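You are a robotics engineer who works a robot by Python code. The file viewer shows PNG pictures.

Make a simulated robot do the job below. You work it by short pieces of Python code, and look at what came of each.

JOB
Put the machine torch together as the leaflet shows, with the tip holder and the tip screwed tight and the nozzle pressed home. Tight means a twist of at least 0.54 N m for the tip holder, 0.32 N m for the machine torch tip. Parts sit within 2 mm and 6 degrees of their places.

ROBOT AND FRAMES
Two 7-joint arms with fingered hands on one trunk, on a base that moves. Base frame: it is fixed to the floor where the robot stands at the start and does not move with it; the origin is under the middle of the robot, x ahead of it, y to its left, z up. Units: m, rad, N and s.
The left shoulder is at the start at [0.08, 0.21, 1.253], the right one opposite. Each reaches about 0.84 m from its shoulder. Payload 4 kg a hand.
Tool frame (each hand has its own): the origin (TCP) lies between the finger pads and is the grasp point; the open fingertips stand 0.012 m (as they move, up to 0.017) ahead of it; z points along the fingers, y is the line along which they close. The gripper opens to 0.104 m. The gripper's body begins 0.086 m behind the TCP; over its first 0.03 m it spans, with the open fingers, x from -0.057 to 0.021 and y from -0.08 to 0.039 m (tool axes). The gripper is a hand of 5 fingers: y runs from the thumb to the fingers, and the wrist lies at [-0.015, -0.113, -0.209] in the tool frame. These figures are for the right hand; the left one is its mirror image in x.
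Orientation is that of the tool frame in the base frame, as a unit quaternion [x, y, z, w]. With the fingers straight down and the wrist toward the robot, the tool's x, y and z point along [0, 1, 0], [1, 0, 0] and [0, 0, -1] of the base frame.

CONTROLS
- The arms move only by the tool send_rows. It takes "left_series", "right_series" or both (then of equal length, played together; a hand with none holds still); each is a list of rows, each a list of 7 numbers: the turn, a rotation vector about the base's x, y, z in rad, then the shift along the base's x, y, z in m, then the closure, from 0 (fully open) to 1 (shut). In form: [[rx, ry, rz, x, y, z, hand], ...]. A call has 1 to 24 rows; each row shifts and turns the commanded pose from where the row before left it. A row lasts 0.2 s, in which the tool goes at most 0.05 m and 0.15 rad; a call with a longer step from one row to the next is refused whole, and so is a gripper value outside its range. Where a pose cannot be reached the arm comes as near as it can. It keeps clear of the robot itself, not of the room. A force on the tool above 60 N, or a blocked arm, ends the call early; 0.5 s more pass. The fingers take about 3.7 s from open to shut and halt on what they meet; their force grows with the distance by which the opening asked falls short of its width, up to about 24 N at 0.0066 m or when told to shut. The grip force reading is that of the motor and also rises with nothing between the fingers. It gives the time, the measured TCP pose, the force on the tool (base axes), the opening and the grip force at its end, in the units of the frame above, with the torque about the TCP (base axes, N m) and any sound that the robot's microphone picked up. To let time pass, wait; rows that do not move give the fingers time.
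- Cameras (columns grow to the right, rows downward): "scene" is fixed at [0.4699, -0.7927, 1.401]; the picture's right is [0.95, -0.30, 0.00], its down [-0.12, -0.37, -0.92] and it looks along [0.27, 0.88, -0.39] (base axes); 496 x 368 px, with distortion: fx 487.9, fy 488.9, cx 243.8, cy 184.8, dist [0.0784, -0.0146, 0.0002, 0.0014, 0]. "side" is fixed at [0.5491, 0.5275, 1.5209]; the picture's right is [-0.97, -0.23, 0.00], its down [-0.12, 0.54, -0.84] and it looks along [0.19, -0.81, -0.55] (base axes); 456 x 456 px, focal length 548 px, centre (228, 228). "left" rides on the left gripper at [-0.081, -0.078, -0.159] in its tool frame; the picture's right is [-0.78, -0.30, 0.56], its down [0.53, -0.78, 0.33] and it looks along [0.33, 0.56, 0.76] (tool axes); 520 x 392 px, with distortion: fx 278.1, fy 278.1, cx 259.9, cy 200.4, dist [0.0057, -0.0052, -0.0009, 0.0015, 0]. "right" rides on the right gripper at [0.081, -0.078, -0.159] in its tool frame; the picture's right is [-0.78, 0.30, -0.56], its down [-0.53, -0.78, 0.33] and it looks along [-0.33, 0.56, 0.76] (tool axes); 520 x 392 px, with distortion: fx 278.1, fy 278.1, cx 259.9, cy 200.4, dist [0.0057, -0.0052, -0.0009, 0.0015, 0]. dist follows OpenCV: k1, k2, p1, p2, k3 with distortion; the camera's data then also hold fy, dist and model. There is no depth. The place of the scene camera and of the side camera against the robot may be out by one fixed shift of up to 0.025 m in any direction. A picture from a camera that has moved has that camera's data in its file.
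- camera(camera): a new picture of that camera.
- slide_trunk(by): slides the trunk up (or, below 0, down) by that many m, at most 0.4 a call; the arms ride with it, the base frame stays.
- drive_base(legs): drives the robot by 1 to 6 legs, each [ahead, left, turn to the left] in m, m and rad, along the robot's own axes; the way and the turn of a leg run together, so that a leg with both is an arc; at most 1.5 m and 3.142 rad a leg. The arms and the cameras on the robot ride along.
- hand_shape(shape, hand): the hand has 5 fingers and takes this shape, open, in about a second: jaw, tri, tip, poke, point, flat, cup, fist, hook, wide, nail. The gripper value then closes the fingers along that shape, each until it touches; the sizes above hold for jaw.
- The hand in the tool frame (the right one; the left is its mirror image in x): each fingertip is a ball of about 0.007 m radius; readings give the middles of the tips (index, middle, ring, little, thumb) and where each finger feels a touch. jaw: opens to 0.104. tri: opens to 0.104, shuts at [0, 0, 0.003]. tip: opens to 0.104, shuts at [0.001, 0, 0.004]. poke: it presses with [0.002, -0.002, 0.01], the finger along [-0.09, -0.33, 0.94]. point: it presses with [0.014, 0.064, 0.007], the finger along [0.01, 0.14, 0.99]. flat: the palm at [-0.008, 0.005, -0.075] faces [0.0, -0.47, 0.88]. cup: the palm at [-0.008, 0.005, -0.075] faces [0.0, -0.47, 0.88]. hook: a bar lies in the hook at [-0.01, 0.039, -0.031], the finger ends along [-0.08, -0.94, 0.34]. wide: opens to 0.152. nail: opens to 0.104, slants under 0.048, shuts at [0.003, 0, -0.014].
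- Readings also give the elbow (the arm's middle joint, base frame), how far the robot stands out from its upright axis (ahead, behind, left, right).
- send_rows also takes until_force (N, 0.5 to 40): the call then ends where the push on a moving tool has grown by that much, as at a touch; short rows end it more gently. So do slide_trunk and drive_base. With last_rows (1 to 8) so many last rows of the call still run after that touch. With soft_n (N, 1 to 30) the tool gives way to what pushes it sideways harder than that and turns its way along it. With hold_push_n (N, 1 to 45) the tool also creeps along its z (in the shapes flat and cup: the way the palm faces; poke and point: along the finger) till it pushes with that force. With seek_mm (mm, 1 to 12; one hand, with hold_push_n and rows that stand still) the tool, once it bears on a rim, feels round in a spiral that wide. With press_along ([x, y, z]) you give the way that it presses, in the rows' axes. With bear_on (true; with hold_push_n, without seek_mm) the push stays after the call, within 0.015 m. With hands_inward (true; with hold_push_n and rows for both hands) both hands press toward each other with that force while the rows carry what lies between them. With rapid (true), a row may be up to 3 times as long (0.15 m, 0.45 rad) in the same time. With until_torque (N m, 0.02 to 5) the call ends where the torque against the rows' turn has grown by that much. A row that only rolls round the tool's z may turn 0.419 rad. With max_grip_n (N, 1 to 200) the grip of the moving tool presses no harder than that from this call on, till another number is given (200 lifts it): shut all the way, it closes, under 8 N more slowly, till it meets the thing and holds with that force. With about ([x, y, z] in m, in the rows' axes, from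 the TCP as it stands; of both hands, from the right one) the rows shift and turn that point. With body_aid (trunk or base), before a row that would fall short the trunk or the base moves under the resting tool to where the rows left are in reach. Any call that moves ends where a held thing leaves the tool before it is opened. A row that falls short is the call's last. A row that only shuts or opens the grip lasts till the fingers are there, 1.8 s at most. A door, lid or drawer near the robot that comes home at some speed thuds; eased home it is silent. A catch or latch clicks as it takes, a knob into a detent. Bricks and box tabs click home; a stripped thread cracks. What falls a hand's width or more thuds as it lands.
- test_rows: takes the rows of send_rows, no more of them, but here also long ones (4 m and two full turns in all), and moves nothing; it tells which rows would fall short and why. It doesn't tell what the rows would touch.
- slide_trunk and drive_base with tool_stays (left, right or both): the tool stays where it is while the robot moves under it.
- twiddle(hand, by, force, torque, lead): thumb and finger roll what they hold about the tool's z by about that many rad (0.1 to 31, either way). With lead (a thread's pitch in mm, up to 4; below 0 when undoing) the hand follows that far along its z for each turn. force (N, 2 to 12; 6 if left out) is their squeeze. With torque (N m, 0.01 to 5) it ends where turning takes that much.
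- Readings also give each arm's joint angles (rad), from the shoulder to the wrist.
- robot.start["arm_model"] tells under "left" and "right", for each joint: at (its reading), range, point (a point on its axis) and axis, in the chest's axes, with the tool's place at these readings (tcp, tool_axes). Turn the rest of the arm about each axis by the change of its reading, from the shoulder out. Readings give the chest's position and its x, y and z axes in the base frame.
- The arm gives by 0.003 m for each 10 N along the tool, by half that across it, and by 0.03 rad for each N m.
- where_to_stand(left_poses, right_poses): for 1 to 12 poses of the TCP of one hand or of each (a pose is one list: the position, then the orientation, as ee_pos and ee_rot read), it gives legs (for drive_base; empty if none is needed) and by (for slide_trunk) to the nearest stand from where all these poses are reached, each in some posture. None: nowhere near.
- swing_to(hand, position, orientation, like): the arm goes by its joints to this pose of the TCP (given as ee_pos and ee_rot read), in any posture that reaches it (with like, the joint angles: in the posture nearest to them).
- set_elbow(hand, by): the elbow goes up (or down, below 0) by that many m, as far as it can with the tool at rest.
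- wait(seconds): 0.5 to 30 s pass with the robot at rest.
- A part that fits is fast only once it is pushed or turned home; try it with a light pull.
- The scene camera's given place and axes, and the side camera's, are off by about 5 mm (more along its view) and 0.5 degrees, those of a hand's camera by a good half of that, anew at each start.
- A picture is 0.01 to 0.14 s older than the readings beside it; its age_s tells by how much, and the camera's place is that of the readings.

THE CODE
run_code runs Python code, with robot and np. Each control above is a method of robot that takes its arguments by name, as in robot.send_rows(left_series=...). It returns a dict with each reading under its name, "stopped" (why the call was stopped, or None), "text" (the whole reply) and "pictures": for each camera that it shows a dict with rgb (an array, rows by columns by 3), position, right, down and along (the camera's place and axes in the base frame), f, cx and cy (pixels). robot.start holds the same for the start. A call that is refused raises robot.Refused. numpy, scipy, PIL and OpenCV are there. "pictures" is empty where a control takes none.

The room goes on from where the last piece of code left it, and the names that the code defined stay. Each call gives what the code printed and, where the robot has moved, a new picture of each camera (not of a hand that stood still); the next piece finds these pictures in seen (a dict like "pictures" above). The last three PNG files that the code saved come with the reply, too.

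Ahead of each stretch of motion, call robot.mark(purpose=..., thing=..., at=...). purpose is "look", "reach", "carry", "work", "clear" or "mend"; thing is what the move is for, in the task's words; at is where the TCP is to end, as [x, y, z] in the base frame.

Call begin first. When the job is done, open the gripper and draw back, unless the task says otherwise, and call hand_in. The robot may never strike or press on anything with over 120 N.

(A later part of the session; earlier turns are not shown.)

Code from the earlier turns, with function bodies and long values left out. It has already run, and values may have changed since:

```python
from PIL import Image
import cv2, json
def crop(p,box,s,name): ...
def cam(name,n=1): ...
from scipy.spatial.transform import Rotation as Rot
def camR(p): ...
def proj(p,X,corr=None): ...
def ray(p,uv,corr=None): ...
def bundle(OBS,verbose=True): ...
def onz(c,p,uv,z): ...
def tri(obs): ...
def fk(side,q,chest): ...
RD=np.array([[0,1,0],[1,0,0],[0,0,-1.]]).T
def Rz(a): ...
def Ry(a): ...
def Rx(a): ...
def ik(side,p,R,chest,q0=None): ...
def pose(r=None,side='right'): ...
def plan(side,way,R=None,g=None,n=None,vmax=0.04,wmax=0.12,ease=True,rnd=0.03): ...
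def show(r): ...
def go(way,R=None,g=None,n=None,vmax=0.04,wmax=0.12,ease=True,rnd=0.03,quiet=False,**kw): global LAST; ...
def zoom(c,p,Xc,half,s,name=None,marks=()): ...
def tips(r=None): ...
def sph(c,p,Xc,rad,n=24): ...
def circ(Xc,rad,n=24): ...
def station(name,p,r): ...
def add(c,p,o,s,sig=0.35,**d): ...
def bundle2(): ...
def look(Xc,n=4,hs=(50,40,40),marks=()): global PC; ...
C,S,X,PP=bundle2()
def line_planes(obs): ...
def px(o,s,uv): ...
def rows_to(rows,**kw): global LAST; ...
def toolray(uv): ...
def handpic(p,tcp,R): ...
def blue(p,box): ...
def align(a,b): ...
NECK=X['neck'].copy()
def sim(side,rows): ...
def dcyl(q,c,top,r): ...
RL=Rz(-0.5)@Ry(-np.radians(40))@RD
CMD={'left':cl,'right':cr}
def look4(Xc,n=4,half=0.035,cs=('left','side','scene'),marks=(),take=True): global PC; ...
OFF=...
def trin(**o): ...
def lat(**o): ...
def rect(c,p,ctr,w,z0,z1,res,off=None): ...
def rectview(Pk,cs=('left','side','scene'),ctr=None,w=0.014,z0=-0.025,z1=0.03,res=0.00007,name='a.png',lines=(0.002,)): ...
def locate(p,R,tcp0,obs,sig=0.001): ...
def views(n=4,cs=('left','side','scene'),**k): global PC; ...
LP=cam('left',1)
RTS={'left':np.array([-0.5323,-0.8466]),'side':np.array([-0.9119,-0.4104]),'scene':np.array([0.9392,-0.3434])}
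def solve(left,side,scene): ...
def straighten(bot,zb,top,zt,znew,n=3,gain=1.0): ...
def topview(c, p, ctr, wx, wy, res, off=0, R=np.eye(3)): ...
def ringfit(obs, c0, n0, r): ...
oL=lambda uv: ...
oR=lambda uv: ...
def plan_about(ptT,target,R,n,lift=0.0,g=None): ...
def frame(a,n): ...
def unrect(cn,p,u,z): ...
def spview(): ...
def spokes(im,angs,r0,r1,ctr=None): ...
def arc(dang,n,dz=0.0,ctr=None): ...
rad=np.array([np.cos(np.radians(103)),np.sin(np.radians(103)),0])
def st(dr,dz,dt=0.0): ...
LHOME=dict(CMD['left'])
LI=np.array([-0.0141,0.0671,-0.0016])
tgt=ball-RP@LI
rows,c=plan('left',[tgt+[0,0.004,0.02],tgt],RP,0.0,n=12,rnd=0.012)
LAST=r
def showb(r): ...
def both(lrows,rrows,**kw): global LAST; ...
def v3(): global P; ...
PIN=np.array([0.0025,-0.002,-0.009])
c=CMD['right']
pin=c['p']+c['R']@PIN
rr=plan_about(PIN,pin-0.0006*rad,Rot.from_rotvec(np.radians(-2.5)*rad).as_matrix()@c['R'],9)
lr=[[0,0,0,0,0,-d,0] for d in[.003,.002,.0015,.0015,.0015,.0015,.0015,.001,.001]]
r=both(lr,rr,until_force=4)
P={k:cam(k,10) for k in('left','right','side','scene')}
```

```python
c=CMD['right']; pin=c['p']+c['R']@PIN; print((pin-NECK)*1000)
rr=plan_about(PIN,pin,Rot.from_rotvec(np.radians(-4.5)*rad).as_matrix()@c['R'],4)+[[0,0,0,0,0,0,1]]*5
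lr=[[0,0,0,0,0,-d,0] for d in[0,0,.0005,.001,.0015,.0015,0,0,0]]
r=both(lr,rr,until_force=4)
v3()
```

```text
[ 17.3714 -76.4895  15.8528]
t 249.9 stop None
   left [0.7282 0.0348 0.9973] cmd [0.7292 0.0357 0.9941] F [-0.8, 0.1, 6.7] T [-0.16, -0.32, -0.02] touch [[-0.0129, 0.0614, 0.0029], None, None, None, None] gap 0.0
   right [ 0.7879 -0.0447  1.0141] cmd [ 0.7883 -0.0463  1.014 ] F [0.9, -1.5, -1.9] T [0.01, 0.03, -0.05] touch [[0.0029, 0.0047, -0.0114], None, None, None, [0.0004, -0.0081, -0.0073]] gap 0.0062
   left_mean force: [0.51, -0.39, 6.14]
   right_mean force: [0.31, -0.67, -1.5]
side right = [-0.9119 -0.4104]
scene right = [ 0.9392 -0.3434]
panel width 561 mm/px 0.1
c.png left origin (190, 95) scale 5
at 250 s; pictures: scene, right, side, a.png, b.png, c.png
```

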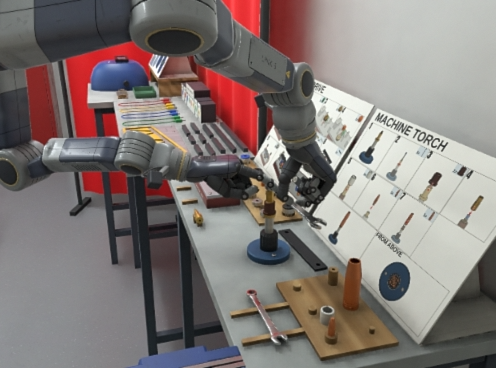

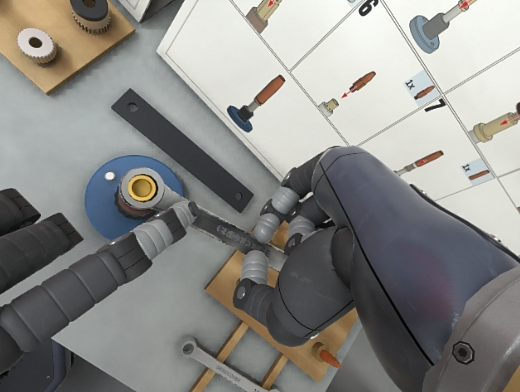

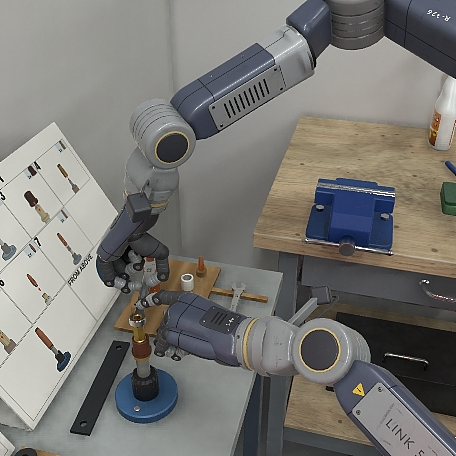

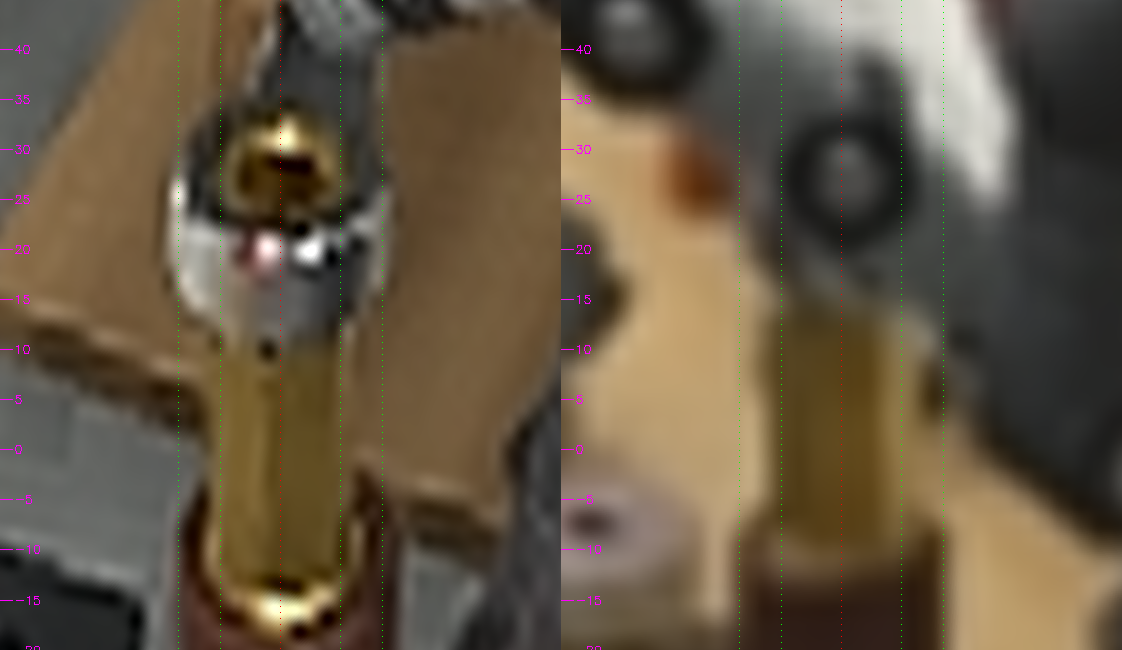

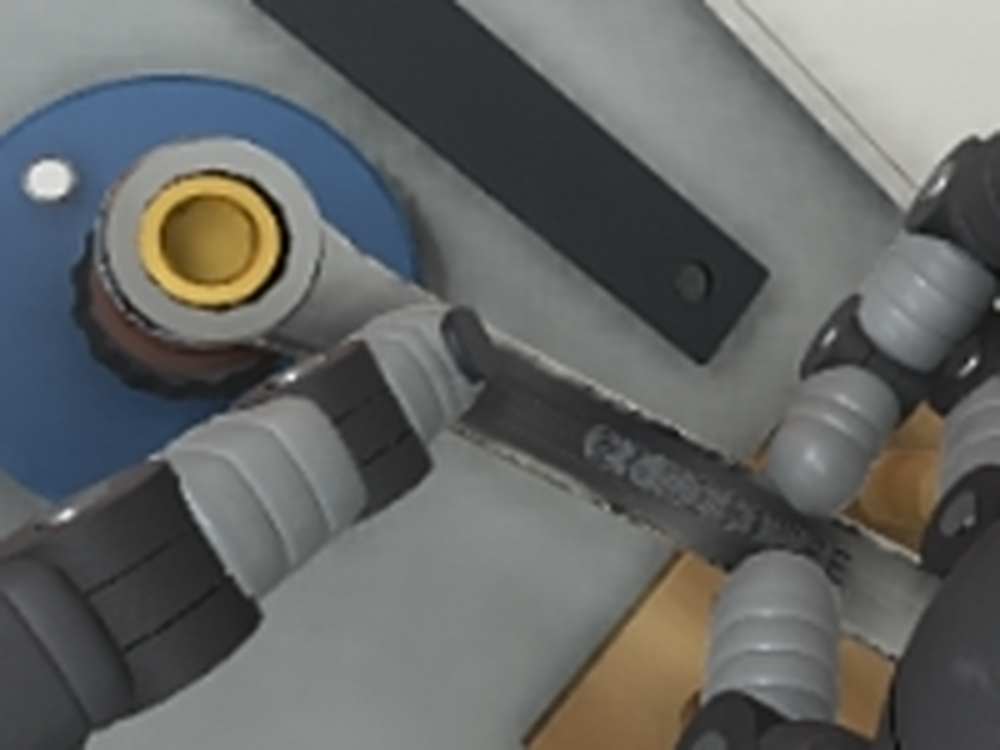

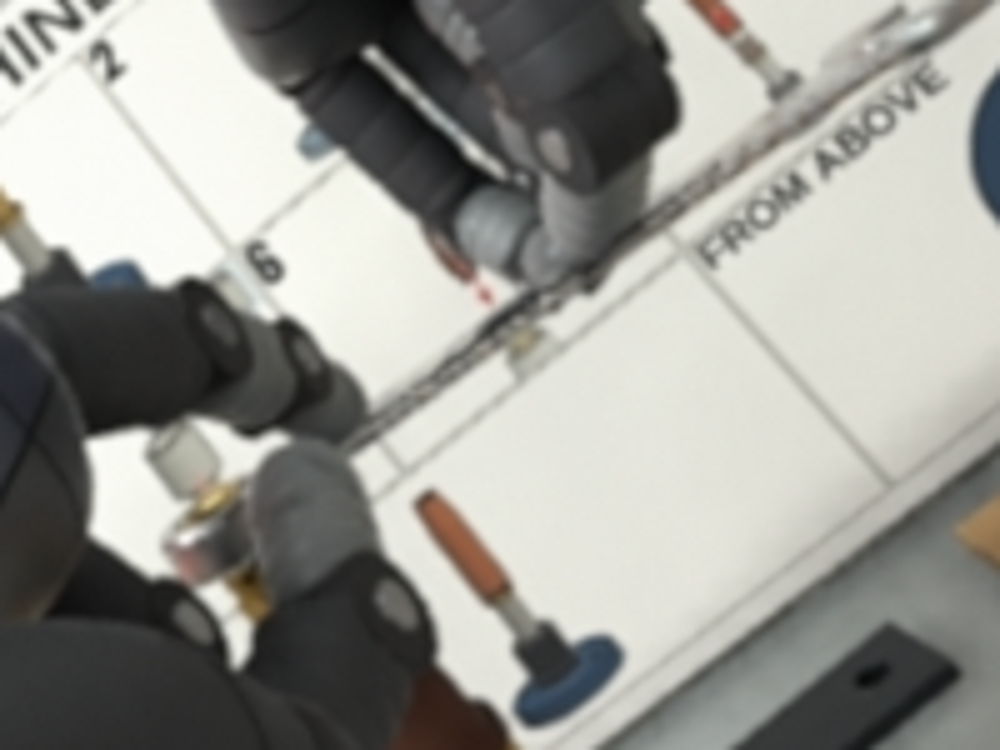

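```python
rr=[st(0.0001,0.0021)]*3+[st(0,0)]*3
lr=[[0,0,0,*(0.00013*rad[:2]),0.0009,0]]*3+[[0]*7]*3
r=both(lr,rr)
def v4():
    global P
    P={k:cam(k,6) for k in('left','right','side')}
    a,_=zoom('side',P['side'],NECK+[0.0,-0.0,0.016],(20,24),16)
    b,_=zoom('right',P['right'],NECK+[0.0,-0.0,0.027],(32,32),12)
    Image.fromarray(np.hstack([a,b])).save('a.png')
    zoom('left',P['left'],NECK+[0.005,-0.06,0.015],(115,85),5,'b.png')
v4()
```

```text
t 251.2 stop stopped in row 6 (right hand): the held thing left the tool; the commanded pose is now the measured one
   left [0.728  0.0348 0.997 ] cmd [0.728  0.0348 0.997 ] F [0.6, 0.5, -0.5] T [0.02, -0.01, 0.0] touch None gap 0.0959
   right [ 0.7881 -0.0453  1.0213] cmd [ 0.7881 -0.0453  1.0213] F [-0.4, -0.4, -0.4] T [0.02, 0.0, -0.01] touch None gap 0.0012
   left_mean force: [-0.28, -0.09, 0.57]
   right_mean force: [0.3, 0.0, -0.89]
b.png left origin (184, 72) scale 5
at 251 s; pictures: scene, right, left, side, a.png, b.png
```

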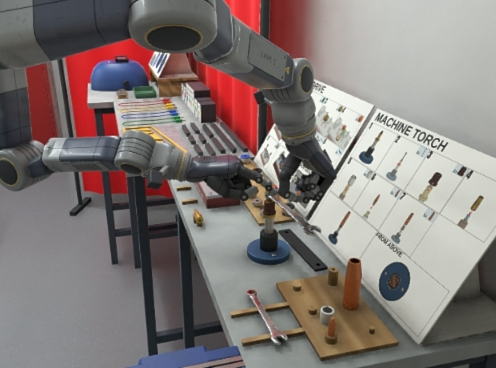

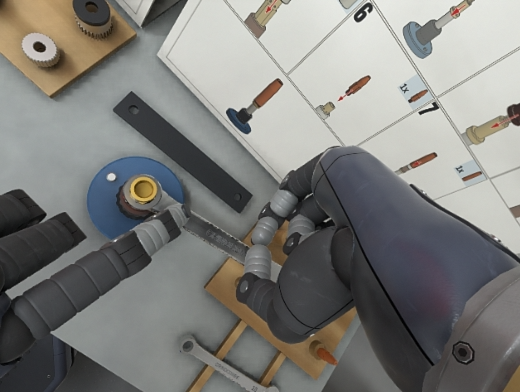

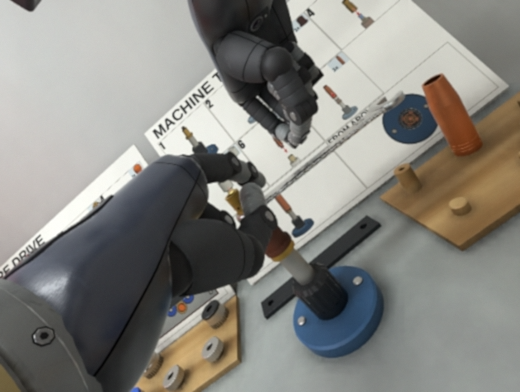

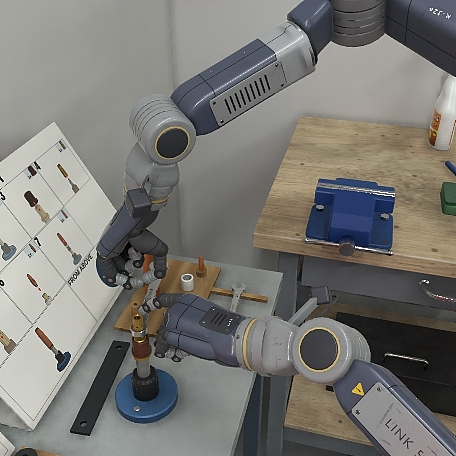

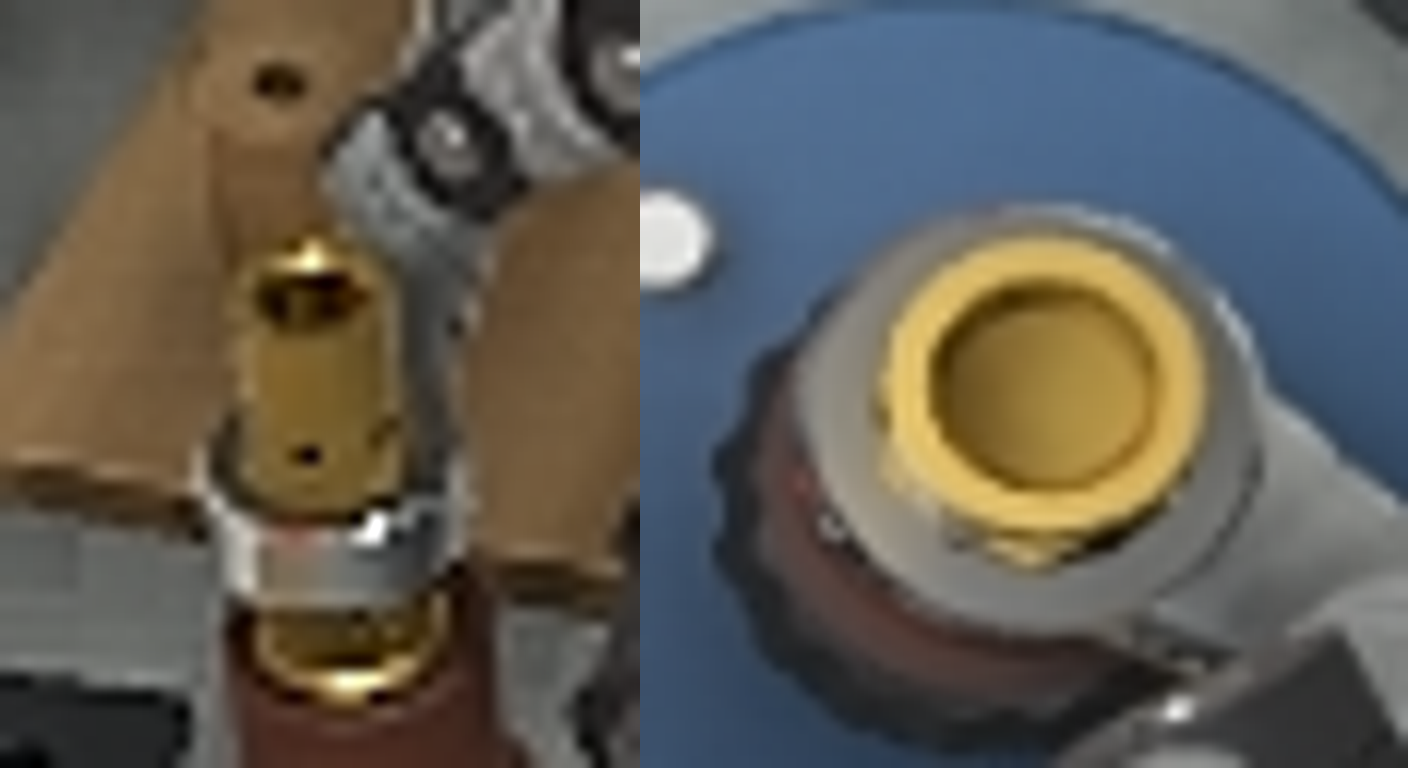

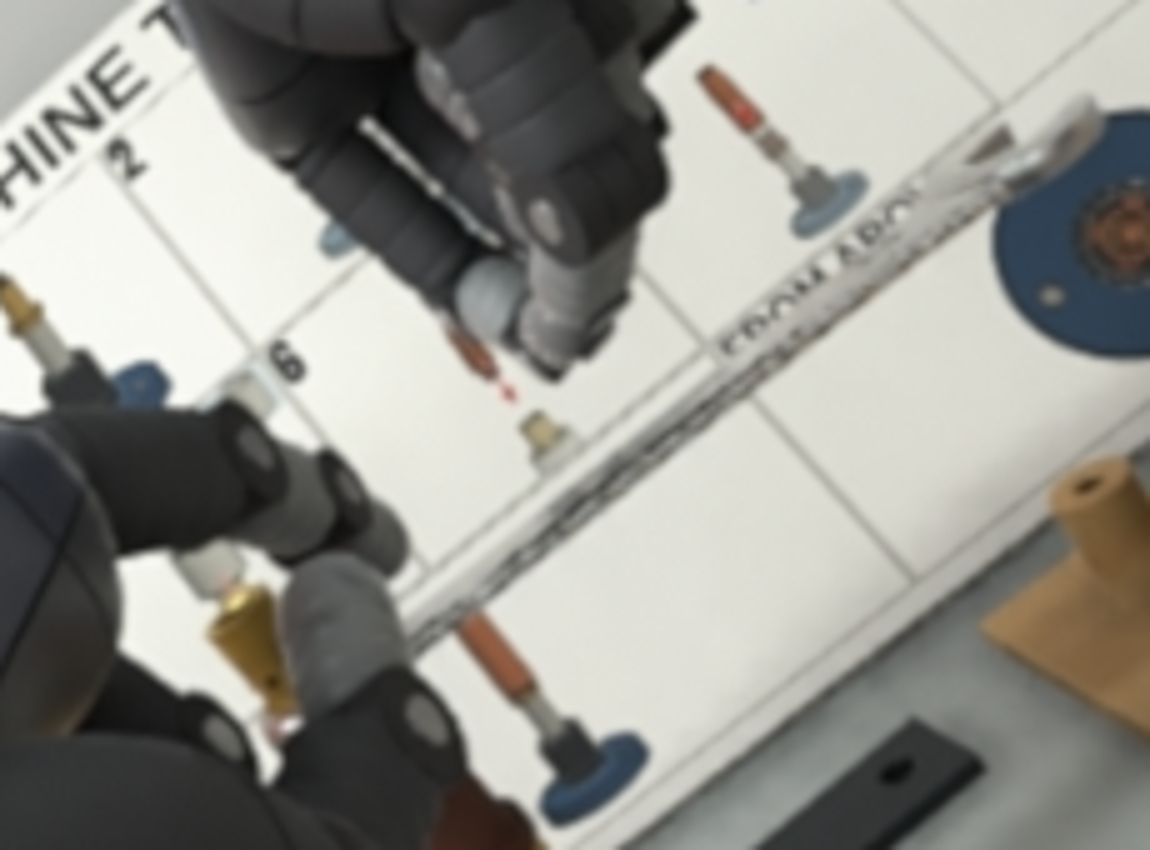

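```python
print(LHOME)
lp=LHOME['p'] if isinstance(LHOME,dict) else LHOME
lrows,cl=plan('left',[CMD['left']['p']+[0,0.002,0.03],np.array([0.7105,0.1788,1.0153])],RL,0.0,n=12,rnd=0.012)
Rg=Rz(np.radians(13))@RD
tg=NECK-0.064*rad+[0,0,0.032]
rrows,cr=plan('right',[CMD['right']['p']+[0,0,0.012],tg],Rg,1.0,n=12,rnd=0.01)
for (p,R),(q,Q) in zip(sim('left',np.array(lrows)),sim('right',np.array(rrows))):
    print(np.round((p+R@LI-NECK)*1000,1),np.round((q-NECK)*1000,1))
print(robot.test_rows(left_series=lrows,right_series=rrows)['text'])
```

```text
{'p': array([0.7105, 0.1788, 1.0153]), 'R': array([[ 0.4794,  0.6723,  0.5641],
       [ 0.8776, -0.3673, -0.3082],
       [ 0.    ,  0.6428, -0.766 ]]), 'g': 0.0}
[  5.1 -24.8  32.8] [ 16.3 -78.1  14.6]
[  4.6 -24.8  42.3] [ 16.3 -78.1  16.1]
[  3.4 -22.7  56. ] [ 16.3 -78.1  18.3]
[ 0.3 -7.4 59.2] [ 16.3 -78.   21.1]
[-3.4 10.9 58.2] [ 16.2 -77.   24.1]
[-7.3 30.4 57. ] [ 15.9 -74.7  26.6]
[-11.4  49.9  55.9] [ 15.6 -71.9  28.3]
[-15.2  68.4  54.8] [ 15.2 -68.9  29.5]
[-18.6  84.7  53.9] [ 14.9 -66.3  30.5]
[-21.3  97.7  53.1] [ 14.6 -64.2  31.3]
[-23.2 106.4  52.6] [ 14.5 -62.9  31.8]
[-23.8 109.5  52.4] [ 14.4 -62.4  32. ]
every row is in reach
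left fingertips at the last pose, as now bent (base frame): [[0.744, 0.145, 1.053], [0.677, 0.208, 1.054], [0.68, 0.225, 1.056], [0.684, 0.237, 1.059], [0.708, 0.162, 1.055]]
right fingertips at the last pose, as now bent (base frame): [[0.791, -0.024, 1.052], [0.785, -0.038, 1.093], [0.786, -0.055, 1.1], [0.787, -0.067, 1.106], [0.776, -0.029, 1.054]]
at 251 s; pictures: scene, side
```

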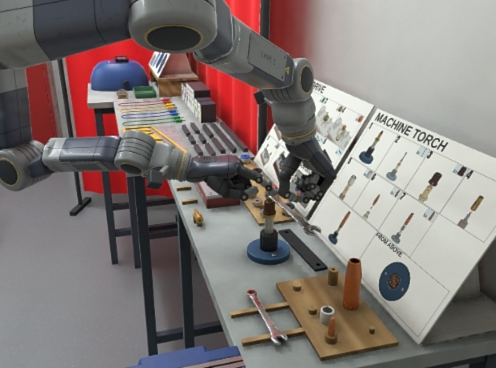

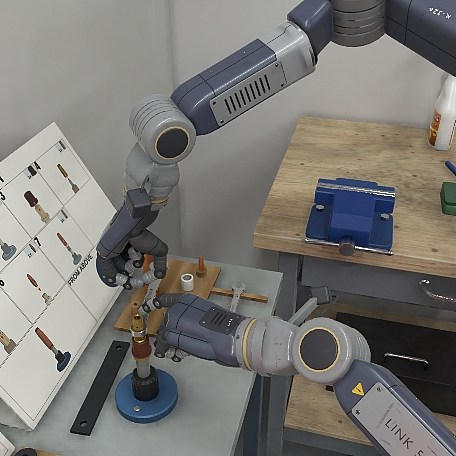

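```python
robot.mark(purpose='reach',thing='13 mm spanner',at=[float(v) for v in tg])
r=robot.send_rows(left_series=lrows,right_series=rrows); LAST=r; CMD['left']=cl; CMD['right']=cr; showb(r)
r=robot.hand_shape(shape='tri',hand='right'); LAST=r; CMD['right']['g']=0.0; show(r)
LPold=LP
LP=cam('left',1)
print(LP['position'],LPold['position'],LP['along'],LPold['along'])
print(OFF)
LP=LPold
P=views(n=6,z0=-0.04,z1=0.035,res=0.0001,w=0.02,lines=(0.006,0.0105))
```

```text
t 254.0 stop None
   left [0.7109 0.1792 1.0146] cmd [0.7105 0.1788 1.0153] F [-0.3, 0.2, 0.6] T [-0.01, -0.01, 0.03] touch None gap 0.0959
   right [ 0.7854 -0.0291  1.0391] cmd [ 0.7862 -0.0296  1.0393] F [0.5, 0.1, -0.6] T [0.02, -0.03, -0.03] touch None gap 0.0
t 254.9 stop: None | pos [ 0.7853 -0.0291  1.039 ] rot [-0.0043 -0.0014  0.2282] | cmd [ 0.7862 -0.0296  1.0393]
    right_ft_force: [-0.3, 0.7, 0.4]
    right_torque: [-0.01, 0.01, 0.0]
    right_finger_gap: 0.0944
    right_finger_force: 0.2
    right_fingertips: [[0.008, 0.0565, 0.0027], [-0.009, 0.0542, 0.004], [-0.0251, -0.0066, -0.0557], [-0.0364, -0.0071, -0.0633], [0.0017, -0.0582, 0.0013]]
    right_joint angles: [0.529, 1.798, -2.149, 1.531, 1.164, -0.585, 1.127]
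[0.5291 0.1862 1.0875] [0.5299 0.1848 1.0866] [ 0.9629 -0.1463 -0.2268] [ 0.963  -0.1399 -0.2304]
{'left': array([-0.8286,  0.8565]), 'side': array([-0.1136,  0.0707]), 'scene': array([0.0648, 0.1476])}
left right = [-0.5323 -0.8466]
side right = [-0.9119 -0.4104]
scene right = [ 0.9392 -0.3434]
panel width 401 mm/px 0.1
at 255 s; pictures: scene, right, left, side, a.png
```

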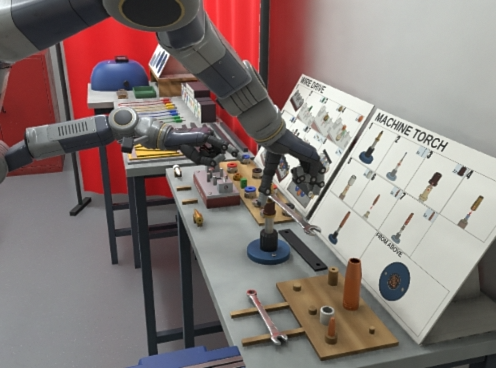

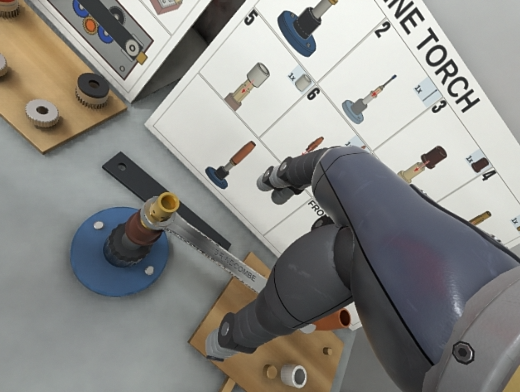

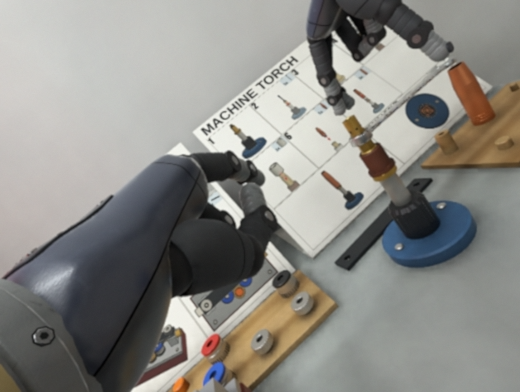

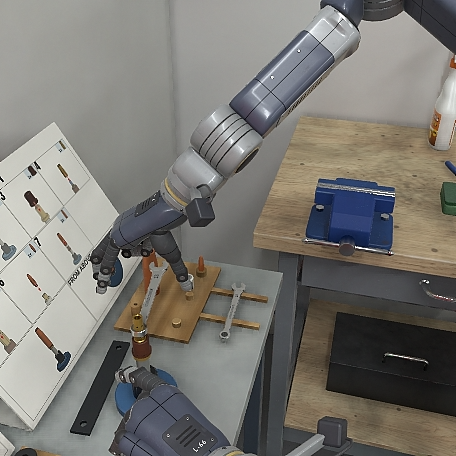

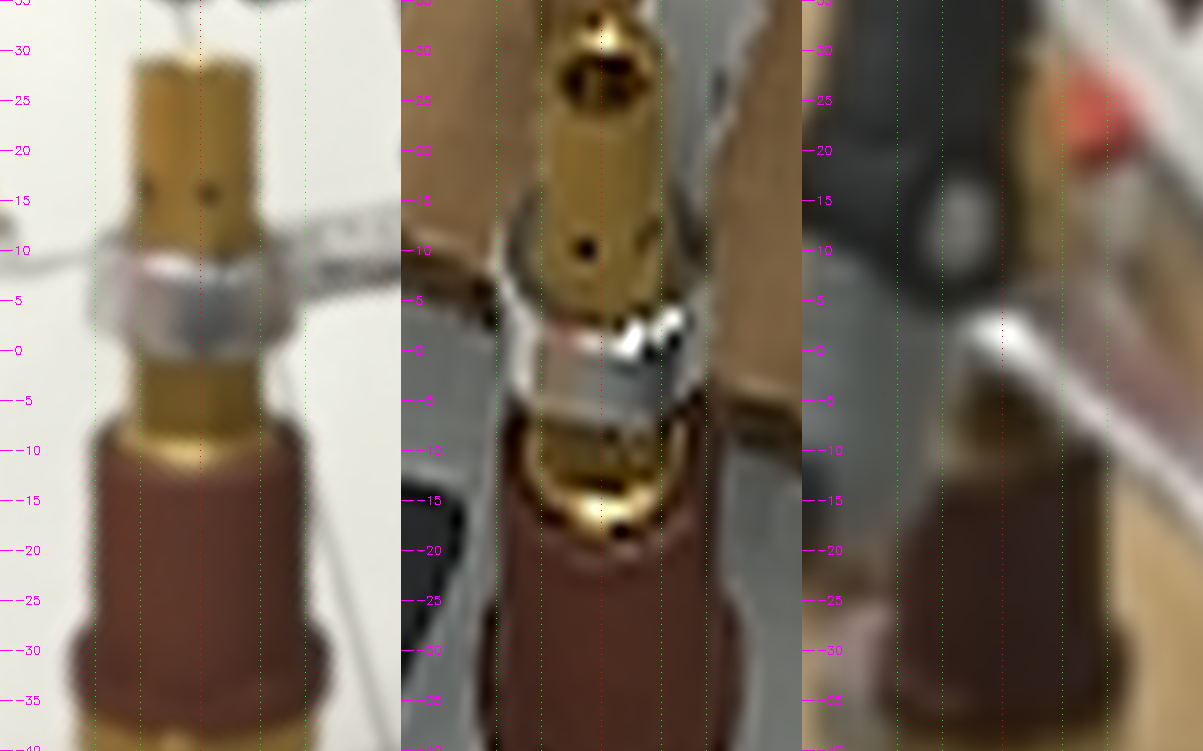

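```python
rtL=np.r_[RTS['left'],0]
OFF['left']=OFF['left']+(proj(P['left'],NECK-0.0003*rtL+[0,0,0.00085],C['left'])-proj(P['left'],NECK,C['left']))[0]
def planeview(c,p,o,e1,e2,u0,u1,v0,v1,res,tick=0.01,tv=0.005):
    u=np.arange(u0,u1,res); v=np.arange(v1,v0,-res); U,V=np.meshgrid(u,v)
    W=np.array(o)+U.reshape(-1,1)*np.array(e1)+V.reshape(-1,1)*np.array(e2)
    uv=proj(p,W,C[c])+(OFF.get(c) if OFF.get(c) is not None else 0)
    im=cv2.remap(p['rgb'],uv[:,0].reshape(U.shape).astype(np.float32),uv[:,1].reshape(U.shape).astype(np.float32),cv2.INTER_CUBIC).copy()
    for vv in np.arange(np.ceil(v0/tv)*tv,v1,tv):
        k=min(im.shape[0]-1,int(round((v1-vv)/res))); im[k,::8]=(255,0,0) if abs(vv)<1e-6 else (0,255,0); cv2.putText(im,'%d'%round(vv*1000),(2,k+4),0,0.4,(255,0,255))
    for uu in np.arange(np.ceil(u0/tick)*tick,u1,tick):
        k=min(im.shape[1]-1,int(round((uu-u0)/res))); im[::8,k]=(0,255,0); cv2.putText(im,'%d'%round(uu*1000),(k,12),0,0.4,(255,0,255))
    return im
tan=np.array([rad[1],-rad[0],0])
a=planeview('left',P['left'],NECK,-rad,[0,0,1],-0.02,0.17,-0.015,0.03,0.00014)
ims=[a]+[planeview(c,P[c],NECK+[0,0,0.005],-rad,tan,-0.02,0.17,-0.02,0.02,0.00014) for c in('side','scene','right')]
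Image.fromarray(np.vstack(ims)).save('a.png')
```

```text
at 255 s; pictures: a.png
```

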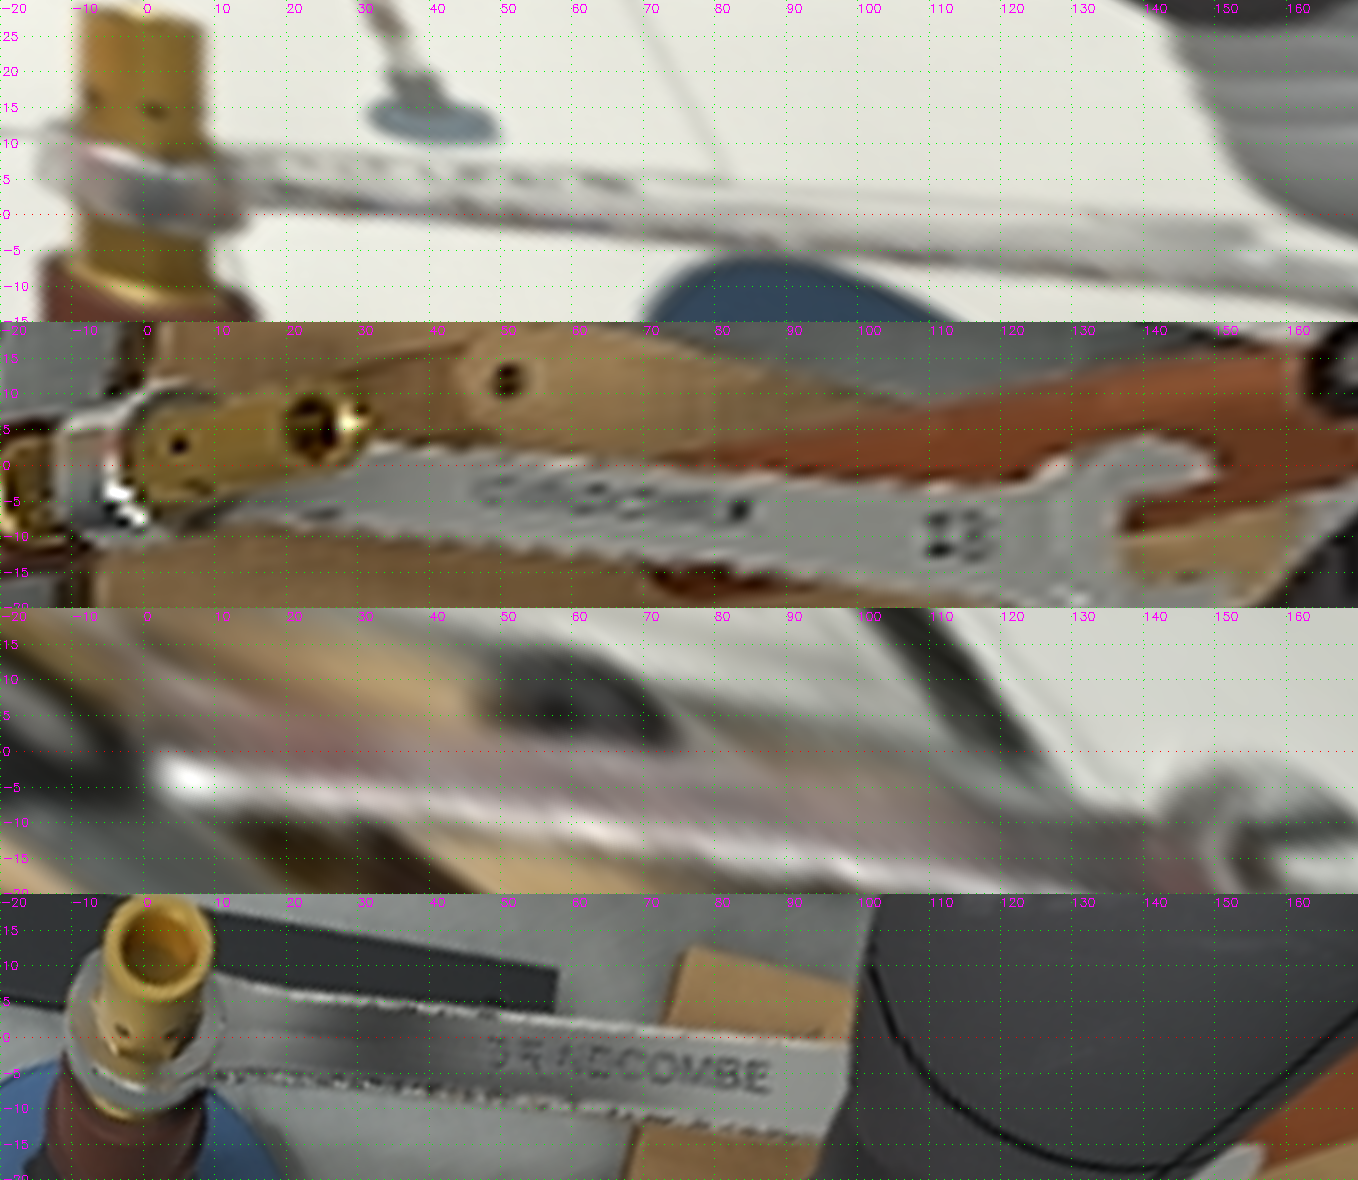

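```python
from scipy.optimize import least_squares
obs=[('left',NECK-0.02*rad+[0,0,0.0049]),('left',NECK-0.06*rad+[0,0,0.0019]),('left',NECK-0.12*rad+[0,0,-0.0031]),
('side',NECK-0.035*rad-0.0035*tan+[0,0,0.005]),('side',NECK-0.11*rad-0.010*tan+[0,0,0.005]),
('right',NECK-0.025*rad-0.002*tan+[0,0,0.005]),('right',NECK-0.09*rad-0.0089*tan+[0,0,0.005])]
def res(x):
    o=NECK+[0,0,x[0]]; d=-rad+x[1]*tan+[0,0,x[2]]; out=[]
    for c,q in obs:
        v=q-P[c]['position']; n=np.cross(v,d); n/=np.linalg.norm(n); out.append((q-o)@n*1000)
    return out
s=least_squares(res,[0.005,0,0]); print(s.x,np.degrees(s.x[1:]),np.round(s.fun,2))
```

```text
[ 0.0064 -0.08   -0.056 ] [-4.5822 -3.2097] [-0.04 -0.18  0.08  0.51 -0.26  0.01  0.13]
at 255 s; pictures: none, as the robot has not moved
```

```python
az=np.radians(98.4); rad=np.array([np.cos(az),np.sin(az),0]); tan=np.array([rad[1],-rad[0],0])
Rg=Rz(az-np.pi/2)@RD
tg=NECK-0.066*rad+[0,0,0.0062]+0.0005*tan
robot.mark(purpose='reach',thing='13 mm spanner',at=[float(v) for v in tg])
r=go([tg],Rg,0.76,n=15)
def sview(n=5):
    global P
    P=views(n=n,z0=-0.04,z1=0.035,res=0.0001,w=0.02,lines=(0.006,0.0105))
    a=planeview('left',P['left'],NECK,-rad,[0,0,1],-0.02,0.17,-0.015,0.04,0.00014)
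    ims=[a]+[planeview(c,P[c],NECK+[0,0,0.003],-rad,tan,-0.02,0.17,-0.03,0.03,0.00014) for c in('side','right')]
    Image.fromarray(np.vstack(ims)).save('a.png')
sview()
zoom('scene',P['scene'],tg,(40,30),12,'b.png');
zoom('left',P['left'],tg,(50,40),10,'c.png',marks=[[CMD['right']['p']+CMD['right']['R']@np.array(t) for t in r['right_fingertips']]]);
```

```text
t 258.5 stop: None | pos [ 0.7805 -0.0327  1.0127] rot [-0.0014  0.0042  0.1444] | cmd [ 0.7819 -0.0325  1.0135]
    right_ft_force: [0.1, 0.5, 0.6]
    right_torque: [0.01, 0.03, -0.04]
    right_finger_gap: 0.0268
    right_finger_force: 0.1
    right_fingertips: [[0.009, 0.0183, 0.0043], [-0.0088, 0.0184, 0.0038], [-0.0251, -0.0066, -0.0557], [-0.036, -0.0077, -0.0618], [-0.0006, -0.0213, 0.0033]]
    right_joint angles: [0.52, 1.719, -2.154, 1.527, 1.021, -0.648, 1.292]
    right joints allow a turn about the tool's z of: [2.443, -0.175]
left right = [-0.5323 -0.8466]
side right = [-0.9119 -0.4104]
scene right = [ 0.9392 -0.3434]
panel width 401 mm/px 0.1
b.png scene origin (247, 177) scale 12
c.png left origin (350, 58) scale 10
at 259 s; pictures: scene, right, side, a.png, b.png, c.png
```

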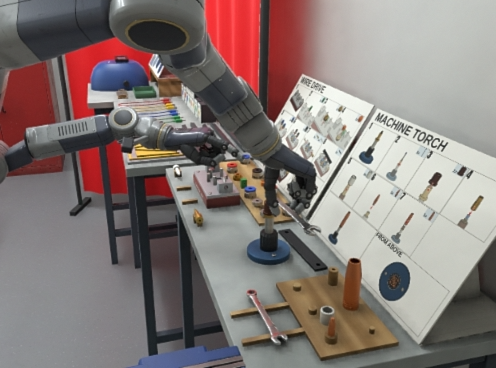

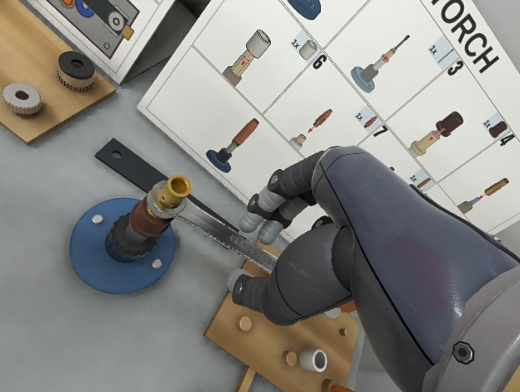

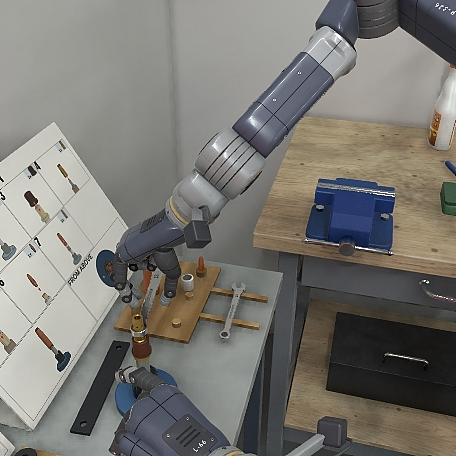

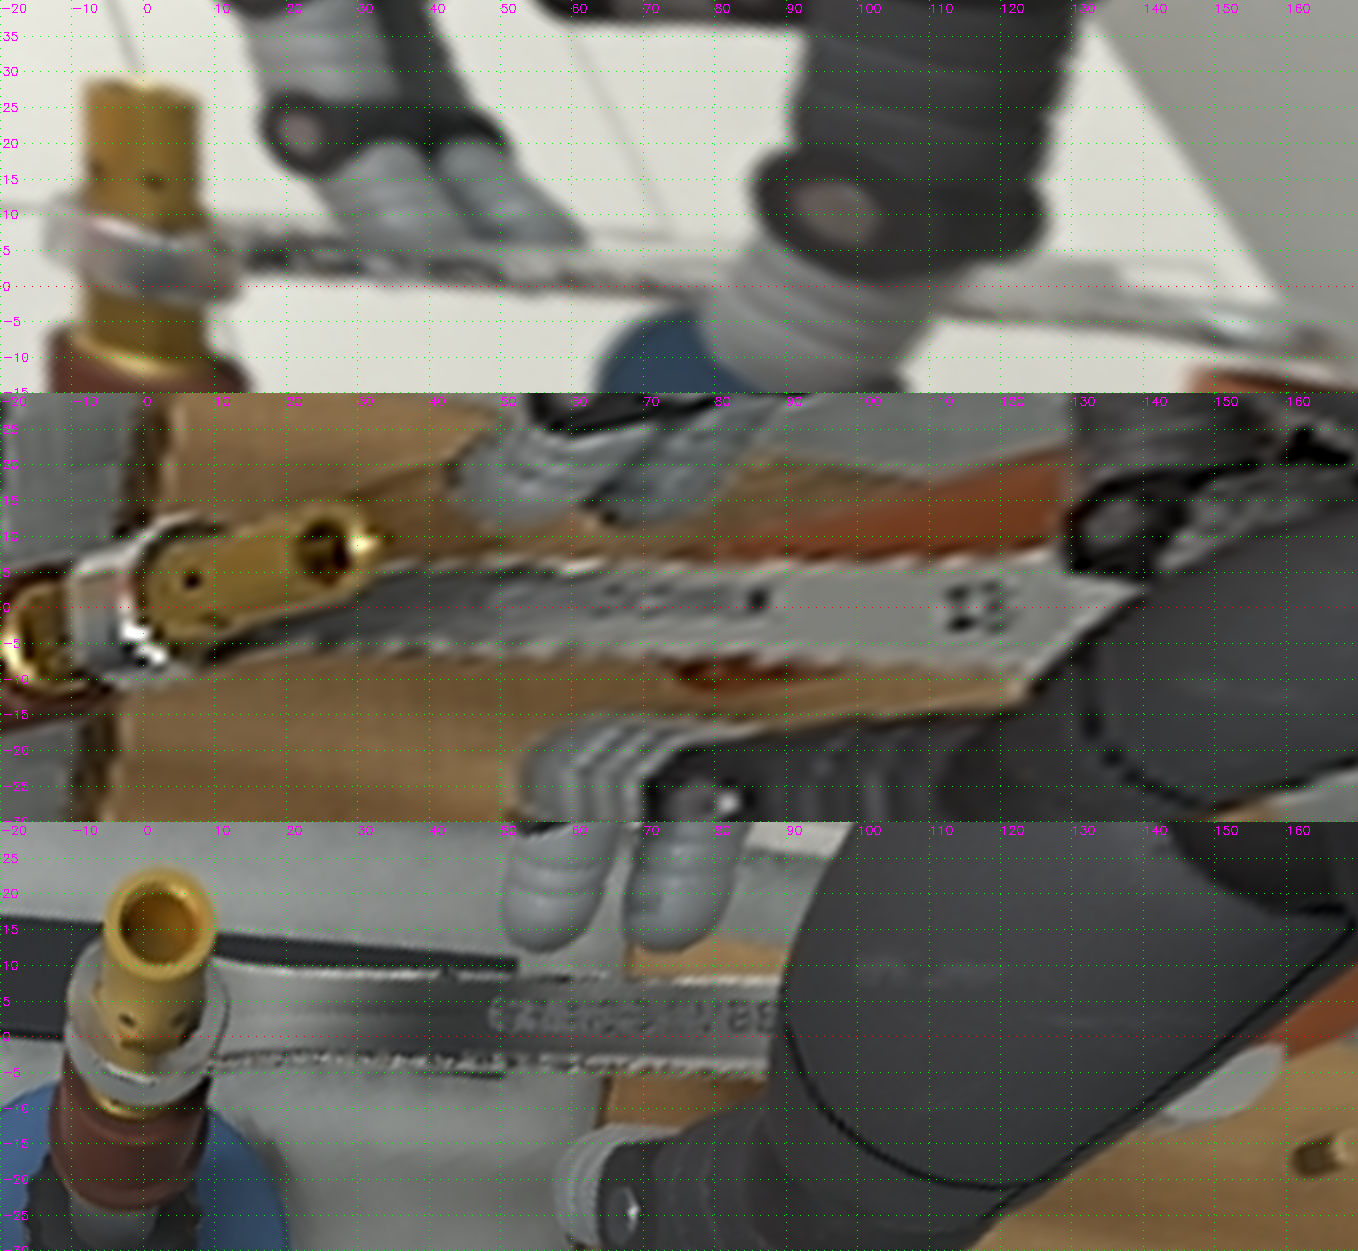

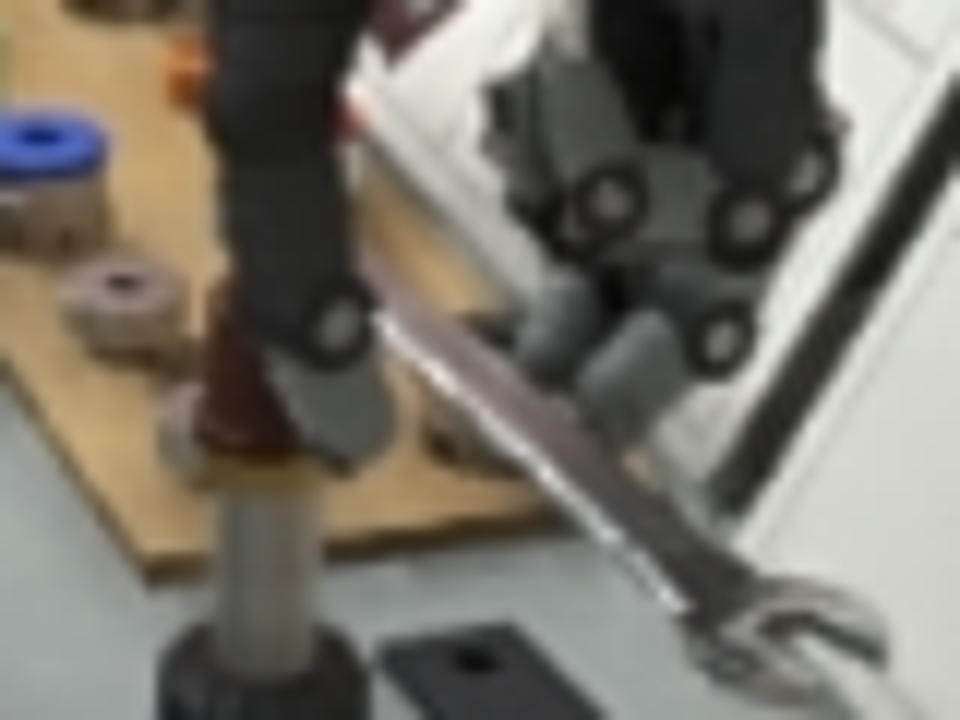

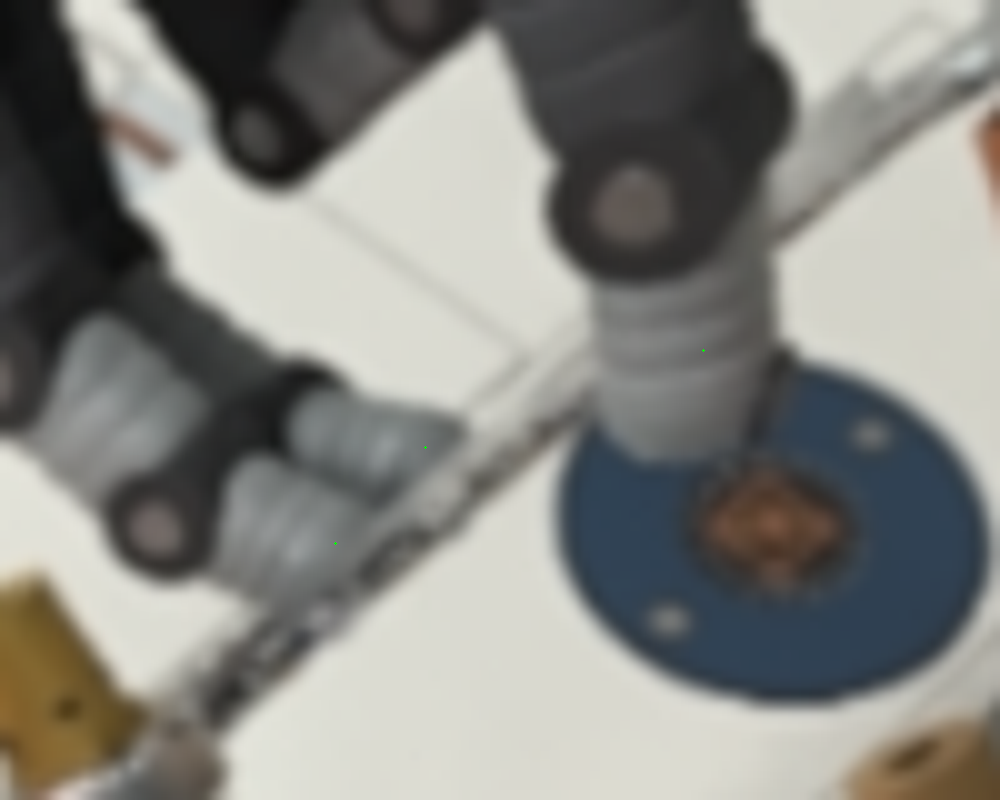

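```python
rows=[st(0,0.0006,0.0005),st(0,0.0006,0.0005)]
rows[0][6]=0.79; rows[1][6]=0.82
rows+=[[0]*6+[1.0]]+[[0]*6+[1.0]]*3
r=rows_to(rows,max_grip_n=14)
sview()
zoom('scene',P['scene'],tg,(40,30),12,'b.png');
```

```text
t 260.7 stop: None | pos [ 0.7827 -0.0314  1.0146] rot [-0.0028  0.0028  0.1444] | cmd [ 0.7829 -0.0323  1.0147]
    right_ft_force: [0.4, -0.6, 0.3]
    right_mean force: [-0.34, -0.07, -0.21]
    right_torque: [-0.02, 0.02, -0.03]
    right_finger_gap: 0.0101
    right_finger_force: 13.9
    right_fingertips: [[0.0095, 0.0111, 0.0041], [-0.0081, 0.0122, 0.0029], [-0.0242, -0.0074, -0.0617], [-0.0368, -0.0075, -0.0683], [0.0012, -0.0122, 0.0029]]
    right_touch: [[0.0083, 0.0062, 0.0037], [-0.0075, 0.0067, 0.0038], -, -, [0.0004, -0.007, 0.0036]]
    right_joint angles: [0.52, 1.723, -2.152, 1.525, 1.03, -0.649, 1.285]
    right joints allow a turn about the tool's z of: [2.443, -0.175]
left right = [-0.5323 -0.8466]
side right = [-0.9119 -0.4104]
scene right = [ 0.9392 -0.3434]
panel width 401 mm/px 0.1
b.png scene origin (247, 177) scale 12
at 261 s; pictures: scene, right, side, a.png, b.png
```

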